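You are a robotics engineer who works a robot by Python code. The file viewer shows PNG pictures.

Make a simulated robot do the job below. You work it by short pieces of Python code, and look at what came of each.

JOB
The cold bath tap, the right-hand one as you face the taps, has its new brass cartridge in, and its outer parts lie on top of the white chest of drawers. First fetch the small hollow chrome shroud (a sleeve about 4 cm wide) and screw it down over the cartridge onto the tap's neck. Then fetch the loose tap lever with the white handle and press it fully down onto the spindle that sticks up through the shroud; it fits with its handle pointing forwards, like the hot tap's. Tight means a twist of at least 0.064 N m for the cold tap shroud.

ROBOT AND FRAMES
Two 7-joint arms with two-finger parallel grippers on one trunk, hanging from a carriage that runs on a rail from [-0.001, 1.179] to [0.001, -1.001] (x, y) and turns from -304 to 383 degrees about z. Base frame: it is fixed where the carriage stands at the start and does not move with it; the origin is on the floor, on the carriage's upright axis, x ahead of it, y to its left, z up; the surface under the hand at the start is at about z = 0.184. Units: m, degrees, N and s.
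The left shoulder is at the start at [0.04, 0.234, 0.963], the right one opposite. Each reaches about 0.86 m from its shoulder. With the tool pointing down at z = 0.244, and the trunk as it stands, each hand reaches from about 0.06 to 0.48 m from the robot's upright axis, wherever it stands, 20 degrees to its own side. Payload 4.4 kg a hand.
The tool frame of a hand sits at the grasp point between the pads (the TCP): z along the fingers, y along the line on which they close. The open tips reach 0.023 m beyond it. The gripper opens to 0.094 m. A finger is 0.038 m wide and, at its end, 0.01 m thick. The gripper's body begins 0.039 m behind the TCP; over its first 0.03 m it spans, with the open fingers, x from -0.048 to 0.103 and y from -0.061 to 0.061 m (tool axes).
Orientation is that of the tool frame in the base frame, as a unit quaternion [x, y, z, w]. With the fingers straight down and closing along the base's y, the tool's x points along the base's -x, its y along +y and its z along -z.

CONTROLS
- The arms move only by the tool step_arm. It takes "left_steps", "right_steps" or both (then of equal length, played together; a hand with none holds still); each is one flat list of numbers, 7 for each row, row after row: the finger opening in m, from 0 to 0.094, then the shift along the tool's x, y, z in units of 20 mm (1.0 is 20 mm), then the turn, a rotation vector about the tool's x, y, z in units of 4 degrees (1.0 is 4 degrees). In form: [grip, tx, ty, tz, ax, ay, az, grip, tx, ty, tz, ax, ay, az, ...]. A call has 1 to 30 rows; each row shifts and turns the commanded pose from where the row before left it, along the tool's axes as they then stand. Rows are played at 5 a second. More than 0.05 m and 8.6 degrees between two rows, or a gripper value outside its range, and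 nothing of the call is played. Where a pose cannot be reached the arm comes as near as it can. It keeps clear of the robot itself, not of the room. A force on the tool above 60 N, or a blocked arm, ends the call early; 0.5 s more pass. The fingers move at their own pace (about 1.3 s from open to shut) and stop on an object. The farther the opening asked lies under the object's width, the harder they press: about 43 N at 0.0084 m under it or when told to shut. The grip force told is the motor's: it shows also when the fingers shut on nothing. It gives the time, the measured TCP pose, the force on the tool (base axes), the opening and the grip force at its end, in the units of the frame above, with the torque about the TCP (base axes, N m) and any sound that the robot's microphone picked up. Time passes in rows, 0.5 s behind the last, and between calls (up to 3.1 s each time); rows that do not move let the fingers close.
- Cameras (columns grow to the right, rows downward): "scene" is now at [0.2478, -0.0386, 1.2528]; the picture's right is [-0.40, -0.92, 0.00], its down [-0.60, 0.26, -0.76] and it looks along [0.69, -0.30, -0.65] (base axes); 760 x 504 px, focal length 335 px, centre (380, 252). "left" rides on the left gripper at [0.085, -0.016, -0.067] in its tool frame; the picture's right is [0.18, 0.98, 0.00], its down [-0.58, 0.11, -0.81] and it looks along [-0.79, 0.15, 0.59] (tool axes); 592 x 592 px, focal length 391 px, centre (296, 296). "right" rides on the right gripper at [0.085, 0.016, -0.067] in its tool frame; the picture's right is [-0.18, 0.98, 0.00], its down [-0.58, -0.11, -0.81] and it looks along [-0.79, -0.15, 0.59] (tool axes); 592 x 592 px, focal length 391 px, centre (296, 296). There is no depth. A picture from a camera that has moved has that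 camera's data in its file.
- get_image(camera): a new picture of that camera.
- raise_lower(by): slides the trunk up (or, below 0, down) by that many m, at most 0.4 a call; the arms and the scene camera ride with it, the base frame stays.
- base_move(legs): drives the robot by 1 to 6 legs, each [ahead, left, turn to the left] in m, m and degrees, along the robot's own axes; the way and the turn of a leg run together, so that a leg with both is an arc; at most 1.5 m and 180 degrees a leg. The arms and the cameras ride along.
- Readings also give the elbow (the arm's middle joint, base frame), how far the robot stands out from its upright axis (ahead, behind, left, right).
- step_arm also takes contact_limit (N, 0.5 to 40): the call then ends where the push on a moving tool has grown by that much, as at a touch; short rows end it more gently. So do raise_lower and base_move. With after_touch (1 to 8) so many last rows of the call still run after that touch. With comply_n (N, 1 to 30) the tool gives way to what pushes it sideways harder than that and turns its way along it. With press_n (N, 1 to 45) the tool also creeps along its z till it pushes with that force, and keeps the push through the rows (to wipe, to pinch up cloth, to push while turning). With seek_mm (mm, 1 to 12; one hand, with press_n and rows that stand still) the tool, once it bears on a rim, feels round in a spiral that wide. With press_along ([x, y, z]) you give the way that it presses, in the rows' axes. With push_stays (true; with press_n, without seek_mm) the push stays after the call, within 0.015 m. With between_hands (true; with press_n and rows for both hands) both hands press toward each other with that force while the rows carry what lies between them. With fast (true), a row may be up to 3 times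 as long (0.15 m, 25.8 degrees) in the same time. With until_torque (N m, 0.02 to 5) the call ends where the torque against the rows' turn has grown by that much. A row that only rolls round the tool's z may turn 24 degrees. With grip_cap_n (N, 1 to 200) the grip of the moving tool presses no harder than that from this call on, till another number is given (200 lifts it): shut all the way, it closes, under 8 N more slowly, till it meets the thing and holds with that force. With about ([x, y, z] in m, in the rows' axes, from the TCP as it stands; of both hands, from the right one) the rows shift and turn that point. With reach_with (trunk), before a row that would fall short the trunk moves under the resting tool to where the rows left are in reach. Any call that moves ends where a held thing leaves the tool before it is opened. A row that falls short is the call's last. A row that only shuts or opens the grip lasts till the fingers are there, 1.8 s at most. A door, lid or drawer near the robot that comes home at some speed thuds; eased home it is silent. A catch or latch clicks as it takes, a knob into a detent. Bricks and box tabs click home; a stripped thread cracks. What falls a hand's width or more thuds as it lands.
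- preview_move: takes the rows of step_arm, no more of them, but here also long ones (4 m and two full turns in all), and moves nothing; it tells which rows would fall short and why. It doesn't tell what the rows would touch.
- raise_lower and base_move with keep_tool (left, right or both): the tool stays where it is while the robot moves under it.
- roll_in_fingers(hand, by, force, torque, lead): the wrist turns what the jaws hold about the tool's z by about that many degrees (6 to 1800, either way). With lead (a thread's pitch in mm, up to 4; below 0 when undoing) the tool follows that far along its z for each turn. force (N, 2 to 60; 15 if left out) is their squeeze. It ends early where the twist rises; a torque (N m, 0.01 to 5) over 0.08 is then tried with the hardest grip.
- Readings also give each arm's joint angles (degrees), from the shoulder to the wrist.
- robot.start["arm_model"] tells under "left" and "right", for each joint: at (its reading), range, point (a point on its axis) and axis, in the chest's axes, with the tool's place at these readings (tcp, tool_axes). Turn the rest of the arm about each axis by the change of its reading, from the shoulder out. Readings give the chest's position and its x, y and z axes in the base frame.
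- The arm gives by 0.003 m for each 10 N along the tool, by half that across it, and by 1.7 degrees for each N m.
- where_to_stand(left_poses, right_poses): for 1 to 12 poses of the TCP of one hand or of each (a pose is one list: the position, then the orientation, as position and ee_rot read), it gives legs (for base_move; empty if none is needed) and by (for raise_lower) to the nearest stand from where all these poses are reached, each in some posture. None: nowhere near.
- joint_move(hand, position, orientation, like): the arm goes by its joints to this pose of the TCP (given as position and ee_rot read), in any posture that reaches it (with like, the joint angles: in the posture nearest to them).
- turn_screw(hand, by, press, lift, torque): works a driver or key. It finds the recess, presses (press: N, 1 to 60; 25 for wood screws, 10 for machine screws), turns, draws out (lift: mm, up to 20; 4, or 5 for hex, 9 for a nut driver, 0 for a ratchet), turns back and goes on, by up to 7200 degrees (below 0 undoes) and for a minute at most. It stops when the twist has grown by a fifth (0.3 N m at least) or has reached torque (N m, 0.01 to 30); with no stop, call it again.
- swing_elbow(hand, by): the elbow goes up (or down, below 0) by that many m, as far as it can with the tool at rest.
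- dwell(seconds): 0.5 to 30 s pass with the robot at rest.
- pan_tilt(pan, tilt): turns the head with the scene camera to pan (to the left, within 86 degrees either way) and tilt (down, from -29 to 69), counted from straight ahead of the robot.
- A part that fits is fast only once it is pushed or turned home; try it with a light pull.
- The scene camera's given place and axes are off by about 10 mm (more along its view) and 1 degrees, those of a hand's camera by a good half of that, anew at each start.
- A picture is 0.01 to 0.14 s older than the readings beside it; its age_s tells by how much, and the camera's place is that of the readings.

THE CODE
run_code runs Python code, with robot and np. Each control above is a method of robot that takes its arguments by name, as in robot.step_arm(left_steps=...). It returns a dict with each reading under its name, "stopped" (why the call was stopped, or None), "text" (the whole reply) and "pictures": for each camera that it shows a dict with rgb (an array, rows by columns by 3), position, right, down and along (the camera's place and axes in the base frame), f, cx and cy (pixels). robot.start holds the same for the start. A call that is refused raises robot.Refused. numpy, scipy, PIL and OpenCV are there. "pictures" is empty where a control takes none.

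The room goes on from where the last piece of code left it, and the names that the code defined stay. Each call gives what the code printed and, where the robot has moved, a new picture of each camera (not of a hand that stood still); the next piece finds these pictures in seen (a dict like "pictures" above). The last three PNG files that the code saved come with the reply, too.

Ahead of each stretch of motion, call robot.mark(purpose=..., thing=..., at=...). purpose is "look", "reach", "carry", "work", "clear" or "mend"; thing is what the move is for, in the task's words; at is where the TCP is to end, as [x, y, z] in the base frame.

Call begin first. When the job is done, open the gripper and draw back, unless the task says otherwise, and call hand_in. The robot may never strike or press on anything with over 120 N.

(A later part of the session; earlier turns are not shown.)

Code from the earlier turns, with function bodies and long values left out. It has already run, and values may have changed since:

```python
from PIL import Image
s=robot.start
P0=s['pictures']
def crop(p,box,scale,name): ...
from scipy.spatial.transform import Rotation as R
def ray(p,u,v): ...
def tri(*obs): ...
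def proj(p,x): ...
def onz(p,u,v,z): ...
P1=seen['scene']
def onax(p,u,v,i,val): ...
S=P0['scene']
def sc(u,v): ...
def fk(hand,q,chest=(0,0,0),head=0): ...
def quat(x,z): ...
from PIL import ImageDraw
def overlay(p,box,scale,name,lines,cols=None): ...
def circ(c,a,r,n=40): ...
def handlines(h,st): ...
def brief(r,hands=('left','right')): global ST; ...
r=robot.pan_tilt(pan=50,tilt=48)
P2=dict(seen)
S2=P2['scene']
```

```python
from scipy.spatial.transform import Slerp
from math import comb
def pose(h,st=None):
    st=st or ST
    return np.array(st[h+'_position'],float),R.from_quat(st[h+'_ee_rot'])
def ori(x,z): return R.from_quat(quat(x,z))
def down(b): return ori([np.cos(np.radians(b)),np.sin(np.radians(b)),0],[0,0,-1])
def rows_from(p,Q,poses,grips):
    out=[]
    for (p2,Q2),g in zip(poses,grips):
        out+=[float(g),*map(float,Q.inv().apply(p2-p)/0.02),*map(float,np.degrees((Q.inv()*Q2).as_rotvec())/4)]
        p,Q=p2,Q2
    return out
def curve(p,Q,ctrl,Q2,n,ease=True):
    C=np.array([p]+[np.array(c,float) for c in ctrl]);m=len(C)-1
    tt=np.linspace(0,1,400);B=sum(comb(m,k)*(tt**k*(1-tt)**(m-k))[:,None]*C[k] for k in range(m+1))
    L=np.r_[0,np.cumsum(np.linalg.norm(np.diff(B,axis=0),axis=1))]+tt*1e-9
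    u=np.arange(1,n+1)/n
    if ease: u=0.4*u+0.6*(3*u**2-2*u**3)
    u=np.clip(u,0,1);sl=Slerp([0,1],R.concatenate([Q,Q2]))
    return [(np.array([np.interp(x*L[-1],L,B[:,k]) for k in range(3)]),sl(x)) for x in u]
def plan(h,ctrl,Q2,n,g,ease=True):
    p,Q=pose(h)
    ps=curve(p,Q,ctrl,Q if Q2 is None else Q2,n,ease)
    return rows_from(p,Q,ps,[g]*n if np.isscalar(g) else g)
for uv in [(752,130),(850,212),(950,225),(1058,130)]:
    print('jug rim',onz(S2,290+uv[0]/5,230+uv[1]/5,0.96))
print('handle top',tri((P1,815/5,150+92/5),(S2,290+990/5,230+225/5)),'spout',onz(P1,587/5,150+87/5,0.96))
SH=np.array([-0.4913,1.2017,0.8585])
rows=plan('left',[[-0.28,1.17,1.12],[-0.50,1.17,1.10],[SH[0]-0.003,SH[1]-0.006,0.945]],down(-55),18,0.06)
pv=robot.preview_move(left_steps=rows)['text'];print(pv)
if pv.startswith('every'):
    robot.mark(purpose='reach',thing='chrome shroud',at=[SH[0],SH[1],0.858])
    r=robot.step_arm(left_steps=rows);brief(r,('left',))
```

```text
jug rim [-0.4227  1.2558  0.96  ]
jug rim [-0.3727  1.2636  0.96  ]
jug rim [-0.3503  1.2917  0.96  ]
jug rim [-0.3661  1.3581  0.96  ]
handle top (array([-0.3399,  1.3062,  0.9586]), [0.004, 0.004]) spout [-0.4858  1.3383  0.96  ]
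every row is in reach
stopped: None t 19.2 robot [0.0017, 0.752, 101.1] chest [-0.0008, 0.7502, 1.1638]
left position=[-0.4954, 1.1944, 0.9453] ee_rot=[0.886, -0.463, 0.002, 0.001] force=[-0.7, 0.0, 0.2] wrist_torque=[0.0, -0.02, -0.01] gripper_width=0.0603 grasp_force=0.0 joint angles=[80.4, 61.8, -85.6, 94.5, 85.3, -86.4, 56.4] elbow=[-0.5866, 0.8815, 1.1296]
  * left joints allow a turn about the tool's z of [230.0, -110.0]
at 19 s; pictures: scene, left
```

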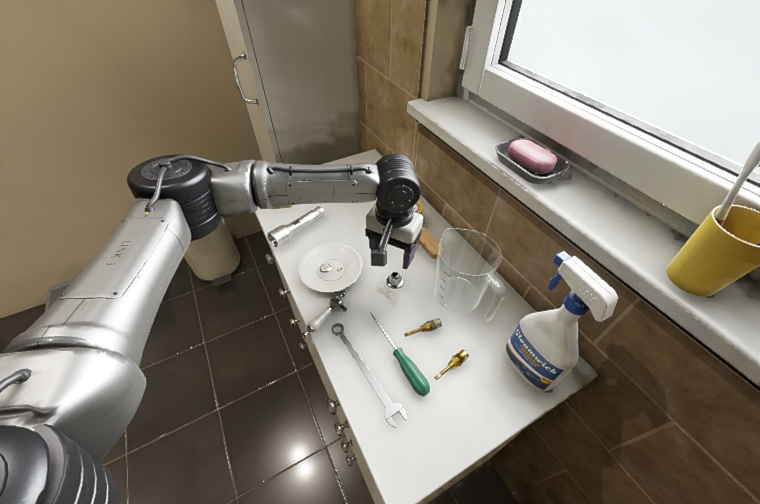

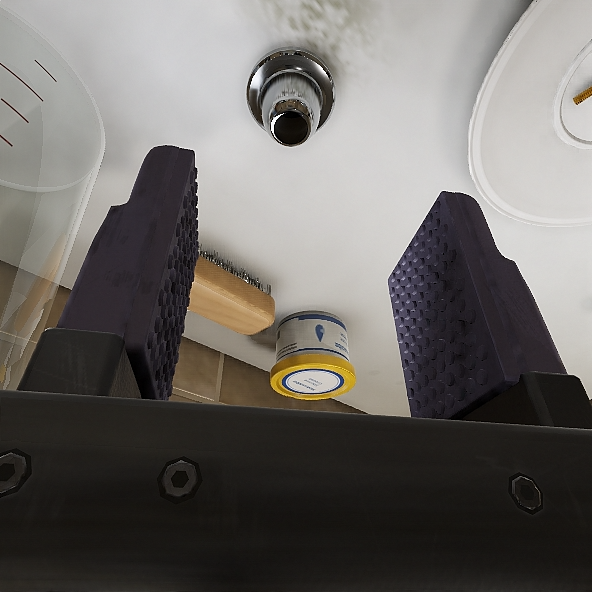

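```python
P3=dict(seen);L3=P3['left'];S3=P3['scene'];ST3=ST
SH,e=tri((L3,290.5,128.5),(S3,395.5,274.5));print(SH,e)
SB,e=tri((L3,291,91),(S3,395.3,281.3));print(SB,e)
ls=[circ(SH,[0,0,1],.009),circ([SH[0],SH[1],SH[2]-.031],[0,0,1],.021),circ([SH[0],SH[1],SH[2]-.026],[0,0,1],.014),circ([SH[0],SH[1],SH[2]-.006],[0,0,1],.012)]
overlay(L3,(230,35,350,160),8,'a.png',ls)
p,Q=pose('left');w=ST['left_gripper_width']/2
ls=[[p+Q.apply(x) for x in([.019,sg*w,-.03],[.019,sg*w,.023],[-.019,sg*w,.023],[-.019,sg*w,-.03])] for sg in(1,-1)]
overlay(L3,(0,100,592,450),2,'b.png',ls)
crop(S3,(290,230,420,350),8,'c.png')
```

```text
[-0.5059  1.2093  0.8382] [0.0012, 0.0012]
[-0.4972  1.2022  0.8267] [0.0027, 0.0027]
at 19 s; pictures: a.png, b.png, c.png
```

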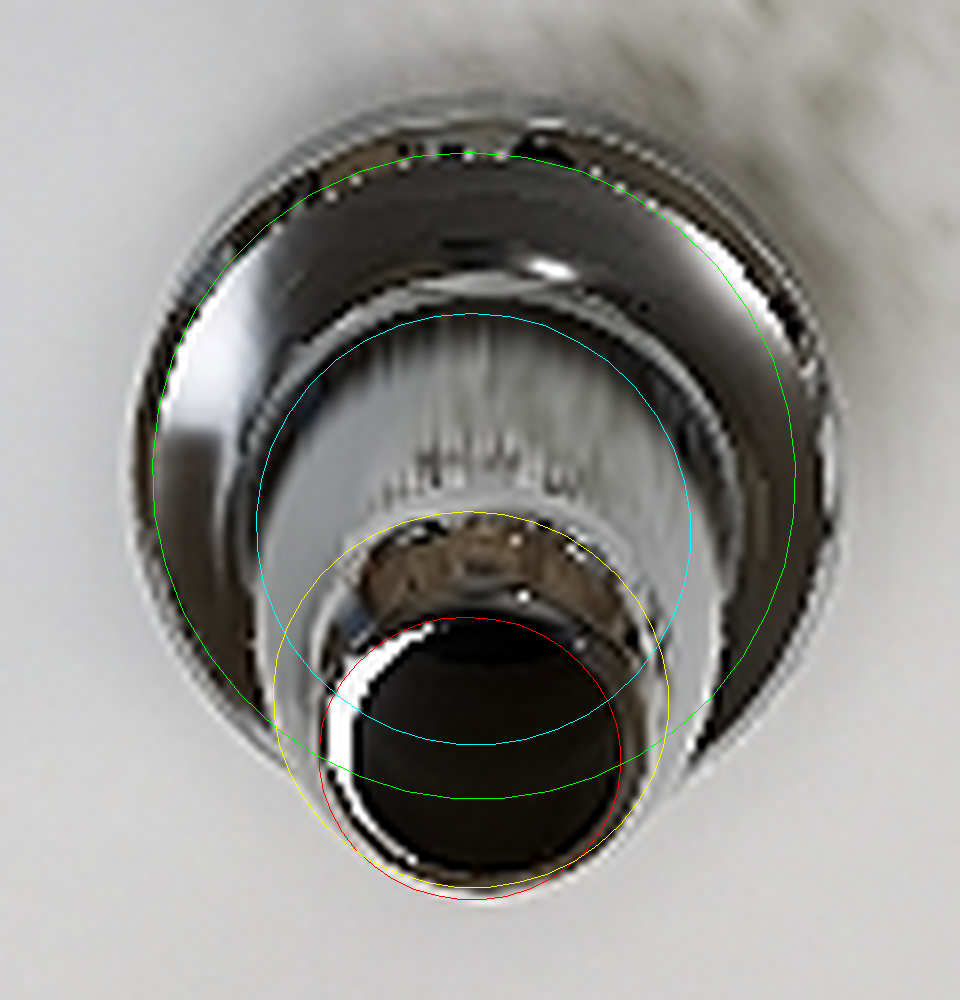

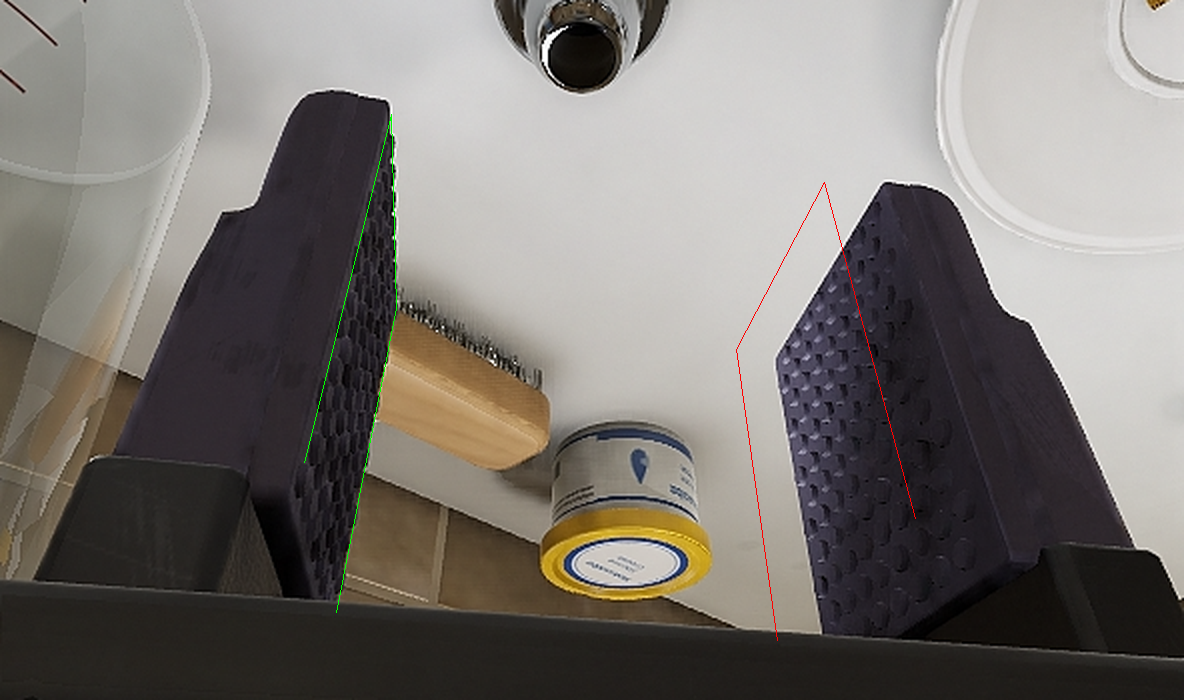

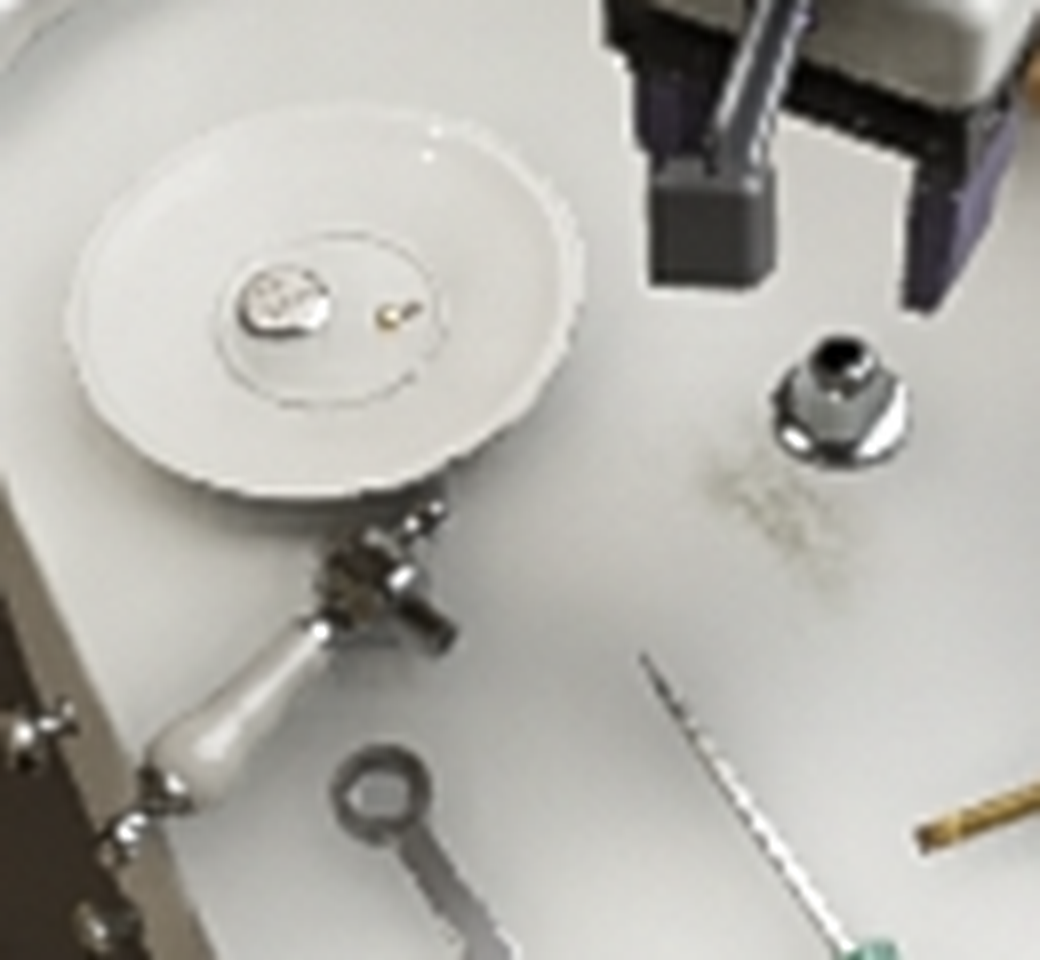

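```python
def tiles(items,name,half=14,scale=8,cols=5,gamma=0.55):
    n=len(items);sz=2*half*scale;im=Image.new('RGB',(cols*(sz+4),((n+cols-1)//cols)*(sz+4)),'white')
    for i,(p,u,v) in enumerate(items):
        ui,vi=int(round(u)),int(round(v))
        a=(255*(np.asarray(p['rgb'])/255.)**gamma).astype(np.uint8)
        t=Image.fromarray(a).crop((ui-half,vi-half,ui+half,vi+half)).resize((sz,sz),Image.BICUBIC);d=ImageDraw.Draw(t)
        cx,cy=(u-ui+half)*scale,(v-vi+half)*scale
        d.line([cx-8,cy,cx+8,cy],fill='red');d.line([cx,cy-8,cx,cy+8],fill='red');d.text((2,2),f'{i}: {u:.1f},{v:.1f}',fill='lime')
        im.paste(t,((i%cols)*(sz+4),(i//cols)*(sz+4)))
    im.save(name)
L0=P0['left'];R0=P0['right'];L2=P2['left']
tiles([(L0,140,248),(L0,436,286),(L0,36,188),(L2,567,265),(L3,199,250),
       (L3,388,279),(L3,111,206),(L3,514,260),(L0,180,480),(L0,526,493),
       (L0,8,472),(R0,179,277),(R0,432,243),(R0,70,263),(R0,517,203),
       (R0,53,418),(R0,140,412),(R0,379,395),(R0,493,388),(L2,12,197)],'a.png')
```

```text
at 19 s; pictures: a.png
```

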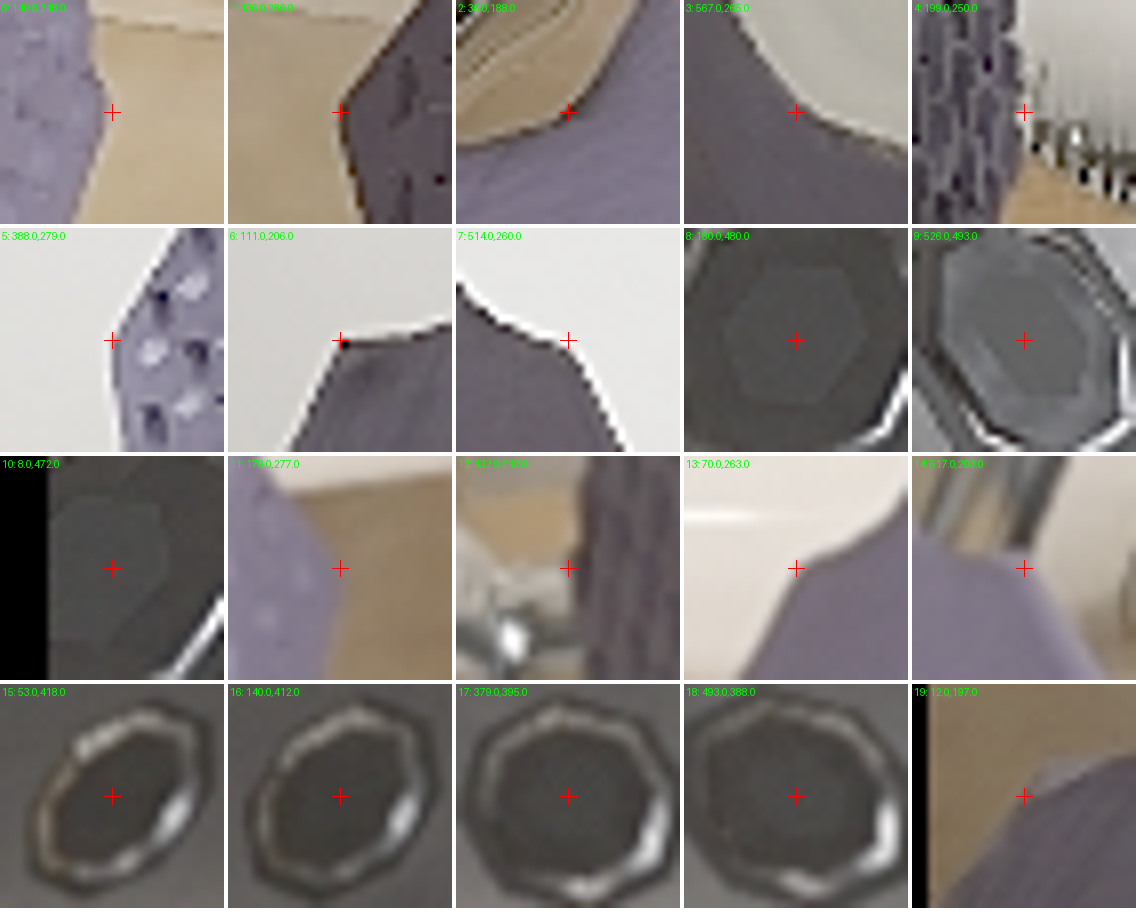

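```python
from scipy.optimize import least_squares
def camR(p): return np.c_[p['right'],p['down'],p['along']]
def corr(p,c):
    M=camR(p);M2=M@R.from_rotvec(c[3:]).as_matrix();q=dict(p)
    q['position']=np.array(p['position'])+M@c[:3];q['right'],q['down'],q['along']=M2.T;return q
def toolcam(h):
    p,Q=pose(h,s);c=P0[h];M=Q.inv().as_matrix()
    return dict(position=M@(c['position']-p),right=M@c['right'],down=M@c['down'],along=M@c['along'],f=c['f'],cx=c['cx'],cy=c['cy'])
TC={h:toolcam(h) for h in('left','right')}
FO=[]
def addf(h,w,**k):
    for n,(a,b) in k.items():
        if a: FO.append((h,w,n,-1,a))
        if b: FO.append((h,w,n,1,b))
addf('left',.094,A=((139.3,247),(436,286)),B=((12.5,196),None),C=((36,188),(568,264.5)),D=((180,479.5),(526,492.5)),E=((7,471.5),None),F=((117,138),(503,202)))
addf('left',.060,A=((198.8,252),(387.8,280)),B=((111,206),(514,260.8)),C=((127,203),(503,256)),F=((194,151),(442.5,192)))
addf('right',.094,A=((179,278),(432.5,246)),B=((70.3,263),(517.5,201.5)),C=((81,257),(506,200.5)),D=((140,412.3),(379,395.7)),E=((53.3,418.3),(492.7,388.3)),F=((130,207),(445,158)))
F0=dict(A=[-.018,.0005,.022],B=[.017,.018,0],C=[.017,.013,.002],D=[.03,.02,-.045],E=[.03,.04,-.045],F=[.018,.001,.022])
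def fres(x):
    C={'left':x[:6],'right':x[6:12]};F={n:x[12+3*i:15+3*i] for i,n in enumerate(F0)};o=[]
    for h,w,n,sg,uv in FO:
        f=F[n];X=[f[0],sg*(f[1]+(w/2 if n in'ABCF' else 0)),f[2]]
        o+=list((proj(corr(TC[h],C[h]),X)-uv)/(0.7 if n in 'DE' else 1.5))
    for h in C: o+=list(C[h][:3]/[.004,.004,.01])+list(C[h][3:]/np.radians(.6))
    o+=[(F['A'][0]+F['F'][0])/.0006,(F['F'][0]-.018)/.0008,(F['A'][2]-.0225)/.0007,(F['F'][2]-.0225)/.0007,(F['D'][0]-F['E'][0])/1e-4,(F['D'][2]-F['E'][2])/1e-4]
    return np.array(o)
x0=np.r_[np.zeros(12),np.concatenate(list(F0.values()))]
sol=least_squares(fres,x0,x_scale=1e-3);XF=sol.x
sd=np.sqrt(np.diag(np.linalg.inv(sol.jac.T@sol.jac)))
CC={'left':XF[:6],'right':XF[6:12],'scene':np.zeros(6)}
for h in('left','right'): print(h,CC[h][:3],np.degrees(CC[h][3:]))
print(sd[:12]);print(XF[12:].reshape(-1,3));print(np.round(sol.fun,1))
L3c=corr(L3,CC['left'])
print(tri((L3c,290.5,128.5),(S3,395,274.5)),tri((L3c,291,91),(S3,395.2,281.5)))
print(onz(L3c,290.5,128.5,.859),onz(L3c,291,91,.828))
print('tip',tri((P0['scene'],300+542/5,190+455/5),(corr(R0,CC['right']),340+468/6,170+815/6)))
```

```text
left [-0.0032 -0.001   0.0127] [-0.2828 -0.1594 -0.1068]
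right [ 0.0031  0.0015 -0.0079] [ 0.2112 -0.2169 -0.0648]
[0.0004 0.0009 0.0012 0.007  0.003  0.0018 0.0004 0.001  0.0013 0.0071
 0.0034 0.0019]
[[-0.018   0.0006  0.0225]
 [ 0.0183  0.0133  0.0007]
 [ 0.0183  0.0106  0.0024]
 [ 0.0264  0.0214 -0.0484]
 [ 0.0264  0.0391 -0.0484]
 [ 0.018   0.0009  0.0225]]
[ 0.2  0.3  0.2 -1.1  1.4 -1.8 -1.5  1.  -0.2 -0.   0.5 -0.9 -0.1  0.6
 -0.3  0.3 -0.2  0.4 -0.1 -0.2 -0.6  1.8  0.2 -1.1 -0.2  0.4  0.6  1.1
  0.4 -0.3 -0.7 -0.5  0.   0.2 -0.  -0.1  0.1 -0.3 -0.2  0.2  0.   0.1
  0.9  0.7 -0.3  0.3 -0.8 -0.7 -0.4  0.   0.5  0.4  0.3 -0.2 -0.2 -0.2
 -0.1 -0.1 -0.1 -0.2 -0.8 -0.2  1.3 -0.5 -0.3 -0.2  0.8  0.4 -0.8  0.4
 -0.4 -0.1  0.   0.  -0.   0.  -0.  -0.1]
(array([-0.5065,  1.2116,  0.8394]), [0.0024, 0.0024]) (array([-0.5033,  1.2097,  0.8161]), [0.0007, 0.0007])
[-0.4989  1.2058  0.859 ] [-0.4992  1.2062  0.828 ]
tip (array([ 0.6888, -0.2998,  0.7315]), [0.0006, 0.0006])
at 19 s; pictures: none, as the robot has not moved
```

```python
robot.mark(purpose='reach',thing='chrome shroud',at=[-0.499,1.206,0.858])
r=robot.step_arm(left_steps=plan('left',[[-0.499,1.206,0.92],[-0.499,1.206,0.885]],down(-55),5,0.055));brief(r,('left',))
```

```text
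stopped: None t 20.6 robot [0.0017, 0.752, 101.1] chest [-0.0008, 0.7502, 1.1638]
left position=[-0.4975, 1.2083, 0.8856] ee_rot=[0.888, -0.46, -0.003, 0.0] force=[-0.4, 0.0, -0.3] wrist_torque=[-0.01, -0.01, -0.01] gripper_width=0.055 grasp_force=0.0 joint angles=[74.7, 58.7, -86.7, 89.3, 81.8, -80.2, 55.4] elbow=[-0.5802, 0.894, 1.1054]
  * left joints allow a turn about the tool's z of [220.0, -110.0]
at 21 s; pictures: scene, left
```

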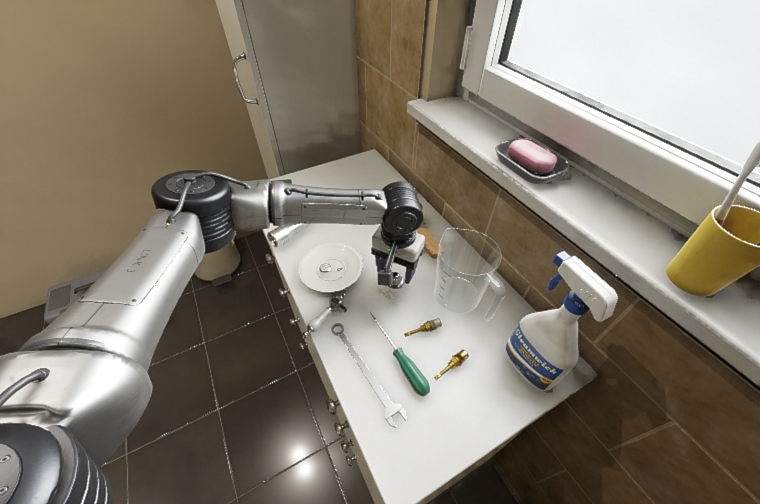

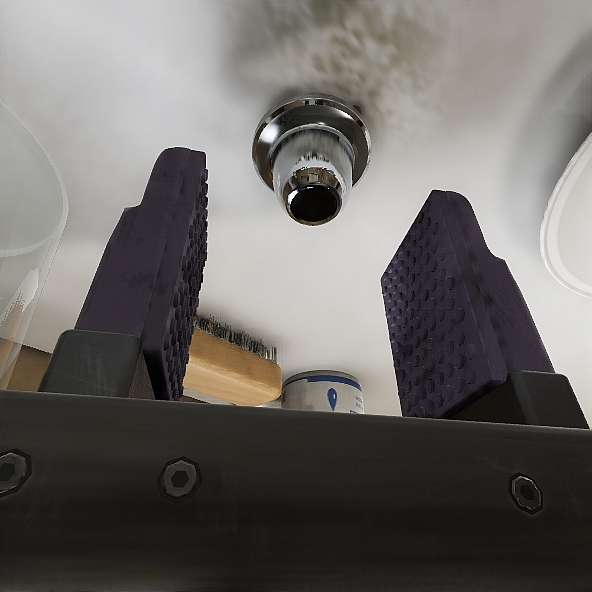

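```python
P4=dict(seen);ST4=ST;L4c=corr(P4['left'],CC['left'])
print(tri((L3c,290.7,128.7),(L4c,314,203.5)))
fl3=[(230+u/8,35+v/8) for u,v in[(128,450),(175,270),(300,150),(490,103),(680,160),(790,280),(838,460),(800,640),(720,755),(165,620),(260,735)]]
fl4=[(251.5,152),(259,123),(280,102),(313,92.5),(346,103),(364,123),(371,150),(364,174),(257,173)]
def fitc(obs,x0):
    def f(x): return [ (np.linalg.norm(onz(p,u,v,x[2])[:2]-x[:2])-x[3])*1000 for p,pts in obs for u,v in pts]
    so=least_squares(f,x0,x_scale=1e-3);return so.x,np.round(so.fun,2)
x,e=fitc([(L3c,fl3),(L4c,fl4)],[-.499,1.206,.828,.02]);print(x,e)
c=x[:3]
prof=[(0,x[3]),(.007,.014),(.024,.0115),(.033,.008)]
overlay(L4c,(240,80,390,240),6,'a.png',[circ(c+[0,0,z],[0,0,1],r_) for z,r_ in prof])
```

```text
(array([-0.5022,  1.2092,  0.8511]), [0.0001, 0.0001])
[-0.501   1.2084  0.8282  0.0201] [-0.18  0.21  0.17  0.14  0.3   0.09 -0.2   0.04  0.77 -0.23 -0.51 -0.05
 -0.08  0.12  0.29 -0.29 -0.73 -0.39  0.26  0.26]
at 21 s; pictures: a.png
```

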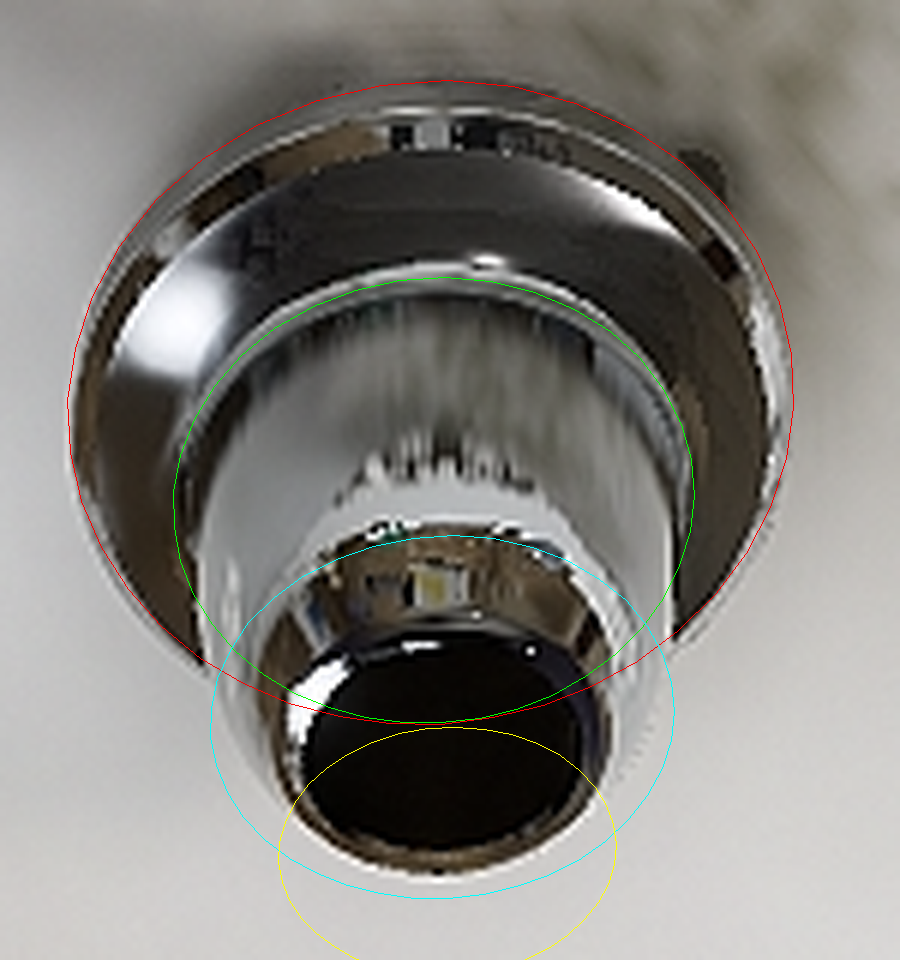

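```python
robot.mark(purpose='reach',thing='chrome shroud',at=[-0.5015,1.2087,0.857])
r=robot.step_arm(left_steps=plan('left',[[-0.5012,1.2089,0.875],[-0.5012,1.2089,0.857]],down(-55),4,0.036),contact_limit=4);brief(r,('left',))
P5=r['pictures'];ST5=ST;L5c=corr(P5['left'],CC['left'])
p,Q=pose('left')
overlay(L5c,(220,110,440,330),4,'a.png',[circ(p+Q.apply([0,0,z]),Q.apply([0,0,1]),r_) for z,r_ in [(.031,.02),(.023,.0127),(.005,.008)]])
```

```text
stopped: None t 22.3 robot [0.0017, 0.752, 101.1] chest [-0.0008, 0.7502, 1.1635]
left position=[-0.5021, 1.2074, 0.8557] ee_rot=[0.887, -0.462, 0.0, -0.002] force=[-0.2, 0.7, 1.0] wrist_torque=[0.01, 0.01, -0.02] gripper_width=0.036 grasp_force=0.0 joint angles=[73.3, 58.1, -88.9, 87.1, 81.8, -76.2, 53.8] elbow=[-0.5757, 0.8992, 1.0987]
  * left joints allow a turn about the tool's z of [220.0, -120.0]
Traceback (most recent call last):
  File "code15", line 4, in <module>
    P5=r['pictures'];ST5=ST;L5c=corr(P5['left'],CC['left'])
                                     ~~^^^^^^^^
KeyError: 'left'
at 22 s; pictures: scene, left
```

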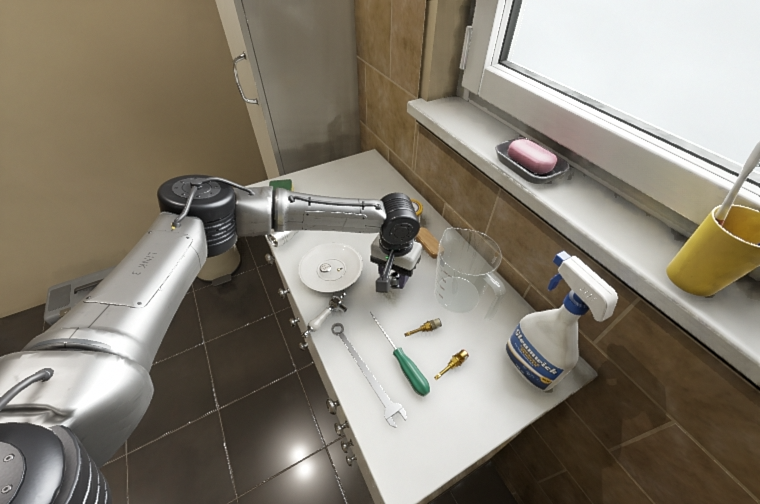

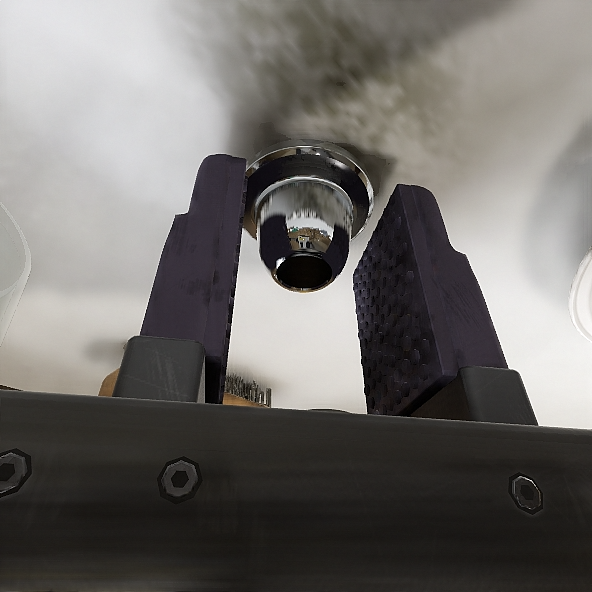

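```python
P5=dict(seen);ST5=ST;L5c=corr(P5['left'],CC['left'])
p,Q=pose('left')
fl5=[(247,167),(260,152),(280,142),(305,139),(335,146),(358,163),(371,184),(374,203),(366,225)]
x,e=fitc([(L3c,fl3),(L4c,fl4),(L5c,fl5)],[-.499,1.206,.828,.02]);print(x,e,Q.inv().apply(x[:3]-p))
t,e=tri((L3c,290.7,128.7),(L4c,314,203.5),(L5c,303.5,272));print(t,e,Q.inv().apply(t-p))
overlay(L5c,(220,110,440,330),4,'a.png',[circ(p+Q.apply([0,0,z]),Q.apply([0,0,1]),r_) for z,r_ in [(.031,.02),(.023,.0127),(.005,.008)]]+[circ(x[:3],[0,0,1],x[3])])
```

```text
[-0.5009  1.2082  0.8285  0.0201] [-0.11  0.24  0.14  0.04  0.13 -0.1  -0.4  -0.13  0.64 -0.15 -0.45  0.03
 -0.02  0.13  0.23 -0.43 -0.93 -0.62  0.03  0.32 -1.05 -0.02  0.52  0.63
  0.41 -0.07 -0.05  0.35  0.68] [ 0.0001 -0.0013  0.0272]
[-0.502   1.2088  0.8518] [0.0001, 0.0002, 0.0003] [-0.0011 -0.0009  0.0039]
at 22 s; pictures: a.png
```

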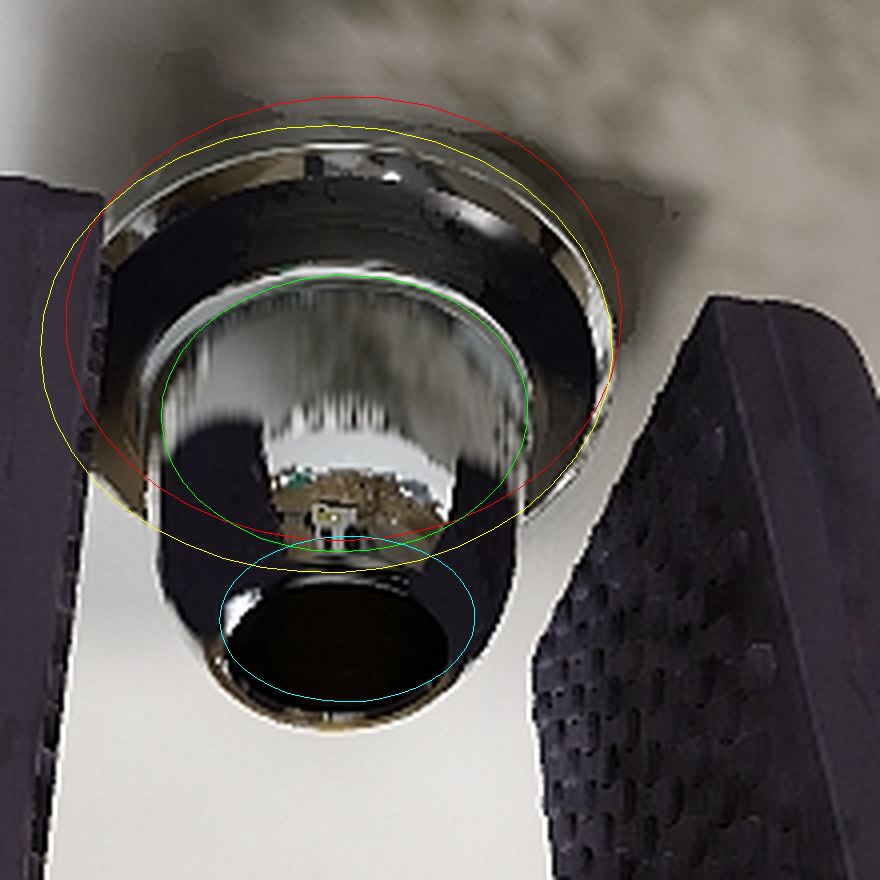

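```python
robot.mark(purpose='reach',thing='chrome shroud',at=[-0.5015,1.2085,0.8562])
r=robot.step_arm(left_steps=[0.0,-0.02,-0.04,-0.03,0,0,0]+[0.0,0,0,0,0,0,0]*2,grip_cap_n=25);brief(r,('left',))
if 0.018<r['left_gripper_width']<0.029:
    robot.mark(purpose='carry',thing='chrome shroud',at=[-0.25,1.12,1.06])
    rows=plan('left',[[-0.5015,1.2085,0.95],[-0.48,1.13,1.05],[-0.25,1.12,1.06]],down(-60),14,0.0)
    pv=robot.preview_move(left_steps=rows)['text'];print(pv)
    if pv.startswith('every'):
        r=robot.step_arm(left_steps=rows);brief(r,('left',))
```

```text
stopped: None t 23.3 robot [0.0017, 0.752, 101.1] chest [-0.0008, 0.7502, 1.1635]
left position=[-0.5016, 1.2079, 0.8572] ee_rot=[0.887, -0.462, 0.0, -0.002] force=[0.6, -0.1, 0.6] wrist_torque=[-0.01, 0.0, 0.02] gripper_width=0.0252 grasp_force=22.5 joint angles=[73.3, 57.9, -88.9, 86.9, 81.8, -76.4, 53.8] elbow=[-0.5766, 0.8984, 1.0975]
  * left joints allow a turn about the tool's z of [220.0, -120.0]
every row is in reach
stopped: None t 26.5 robot [0.0017, 0.752, 101.1] chest [-0.0009, 0.7502, 1.1629]
left position=[-0.2508, 1.1218, 1.061] ee_rot=[0.867, -0.499, -0.001, 0.002] force=[0.5, -0.7, -0.5] wrist_torque=[-0.04, -0.01, 0.01] gripper_width=0.0251 grasp_force=21.9 joint angles=[91.7, 46.3, -81.0, 124.7, 96.9, -98.0, 98.2] elbow=[-0.5368, 0.9726, 1.1725]
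  * left joints allow a turn about the tool's z of [270.0, -70.0]
at 26 s; pictures: scene, left
```

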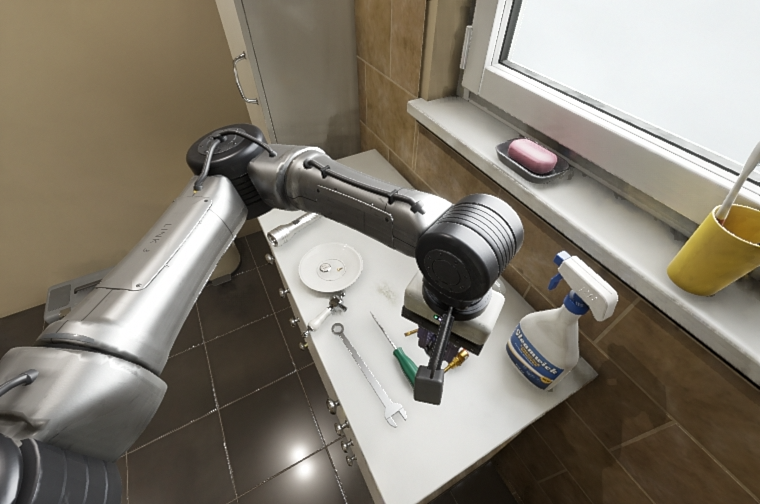

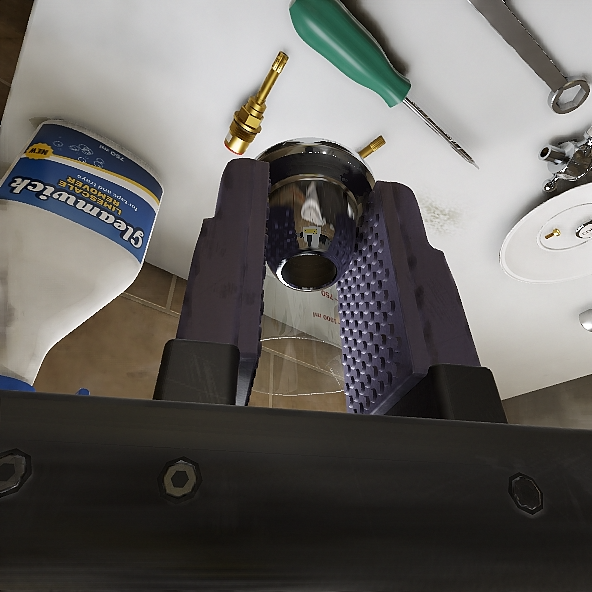

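```python
P6=dict(seen);ST6=ST;L6=P6['left'];S6=P6['scene']
TP={ # tie points: (camera, picture, u, v)
'shroud':[('left',L3,290.7,128.7),('left',P4['left'],314,203.5),('left',P5['left'],303.5,272),('scene',S3,395,274.5),('scene',P1,106.8,211.8)],
'ring':[('left',L6,569.5,95),('scene',S3,337.6,329.2),('scene',P1,97.6,243.6)],
'dtip':[('left',L6,478,167),('scene',S3,370.2,311.8),('scene',P1,111,228.6)],
'stem':[('left',L6,545,152),('scene',S3,345.6,310.3),('scene',P1,92.3,236.5)],
'cart':[('left',L6,283.5,54),('scene',S3,436.2,378.3)],
'corner':[('left',L2,237,153),('scene',S2,598,376),('scene',P1,243.5,191.5)],
'spindle':[('scene',S,408.4,281),('right',R0,418,305.8)],
'hottip':[('scene',S,349.6,343.6),('left',L0,36,79)],
'screw':[('left',L6,556,232),('scene',S3,338.8,269.5)],
}
def W(h,x,st): p,Q=pose(h,st);return p+Q.apply(x)
KP=[(S,W('left',[.018,.052,.0225],s),176,385),(S,W('left',[.018,-.052,.0225],s),278,349),(S,W('right',[.018,.052,.0225],s),529.5,342),(S,W('right',[.018,-.052,.0225],s),587,317)]
def bres(x):
    C={'left':x[:6],'right':x[6:12],'scene':x[30:36]};o=list(fres(x[:30]))
    o+=list(C['scene'][:3]/[.007,.007,.015])+list(C['scene'][3:]/np.radians(1))
    for i,(n,ob) in enumerate(TP.items()):
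        for c,p,u,v in ob: o+=list((proj(corr(p,C[c]),x[36+3*i:39+3*i])-[u,v])/(1. if c=='scene' else 2.))
    for p,X,u,v in KP: o+=list((proj(corr(p,C['scene']),X)-[u,v])/1.5)
    return np.array(o)
addf('left',.036,B=((175,215),(466,255)),F=((246,159),(397.5,184.5)),A=(None,(353,275)))
def bundle():
    global XB,PT
    x0=np.r_[XF,np.zeros(6),np.concatenate([tri(*[(corr(p,CC[c]),u,v) for c,p,u,v in ob])[0] for ob in TP.values()])]
    so=least_squares(bres,x0,x_scale=1e-3,loss='soft_l1');XB=so.x
    CC.update(left=XB[:6],right=XB[6:12],scene=XB[30:36]);PT={n:XB[36+3*i:39+3*i] for i,n in enumerate(TP)}
    for c in CC: print(c,CC[c][:3],np.degrees(CC[c][3:]))
    for n in TP: print(n,PT[n],[np.round(proj(corr(p,CC[c]),PT[n])-[u,v],1).tolist() for c,p,u,v in TP[n]])
bundle()
S3c=corr(S3,CC['scene']);P1c=corr(P1,CC['scene'])
print('hub',tri((S3c,290+362/8,230+583/8),(P1c,79,236)),onz(S3c,290+362/8,230+583/8,.838))
print('bulge',tri((S3c,290+195/8,230+760/8),(P1c,77.5,248)),onz(S3c,290+195/8,230+760/8,.837))
print('finial',tri((S3c,290+122/8,230+838/8),(P1c,77.5,253)),onz(S3c,290+122/8,230+838/8,.836))
print('tail',onz(S3c,290+430/8,230+515/8,.839),'saucer rim',[onz(S3c,290+u/8,230+v/8,.845) for u,v in[(200,475),(300,500),(400,485)]])
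crop(L6,(500,70,592,260),6,'a.png');crop(S6,(295,280,360,345),14,'b.png');crop(P1,(60,222,110,262),18,'c.png')
```

```text
left [-0.0035 -0.0004  0.0126] [ 0.0832  0.0058 -0.0794]
right [ 0.0034  0.0021 -0.0081] [ 0.445  -0.3144 -0.0887]
scene [-0.0004 -0.0014  0.0002] [ 0.1434 -0.0471 -0.6124]
shroud [-0.5011  1.2079  0.8528] [[-0.2, -0.0], [1.1, -0.1], [-0.7, -0.3], [1.1, -0.4], [-0.9, -0.3]]
ring [-0.4539  1.0429  0.8217] [[0.6, -0.1], [0.5, -0.3], [0.2, 0.2]]
dtip [-0.4527  1.1189  0.8316] [[0.8, 0.0], [0.7, 0.0], [-0.0, 0.2]]
stem [-0.4816  1.0752  0.8304] [[0.4, -0.6], [0.8, -0.1], [-0.4, 0.0]]
cart [-0.2638  1.1522  0.8538] [[0.7, 0.0], [0.5, 0.2]]
corner [-0.1332  1.437   0.8187] [[-0.3, -1.9], [0.2, -1.0], [0.3, -0.0]]
spindle [ 0.6919 -0.3006  0.7304] [[-0.1, 0.8], [-0.5, 1.5]]
hottip [ 0.5896 -0.1302  0.7347] [[0.1, 0.7], [-0.3, 0.8]]
screw [-0.5984  1.1083  0.8217] [[0.0, -0.1], [0.0, -0.0]]
hub (array([-0.5021,  1.0597,  0.8416]), [0.0004, 0.0004]) [-0.5049  1.0603  0.838 ]
bulge (array([-0.4784,  1.0023,  0.8331]), [0.0004, 0.0004]) [-0.4765  1.0019  0.837 ]
finial (array([-0.4674,  0.9787,  0.8304]), [0.0009, 0.0009]) [-0.4651  0.9781  0.836 ]
tail [-0.5157  1.0851  0.839 ] saucer rim [array([-0.5533,  1.034 ,  0.845 ]), array([-0.5328,  1.0548,  0.845 ]), array([-0.5245,  1.0807,  0.845 ])]
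at 26 s; pictures: a.png, b.png, c.png
```

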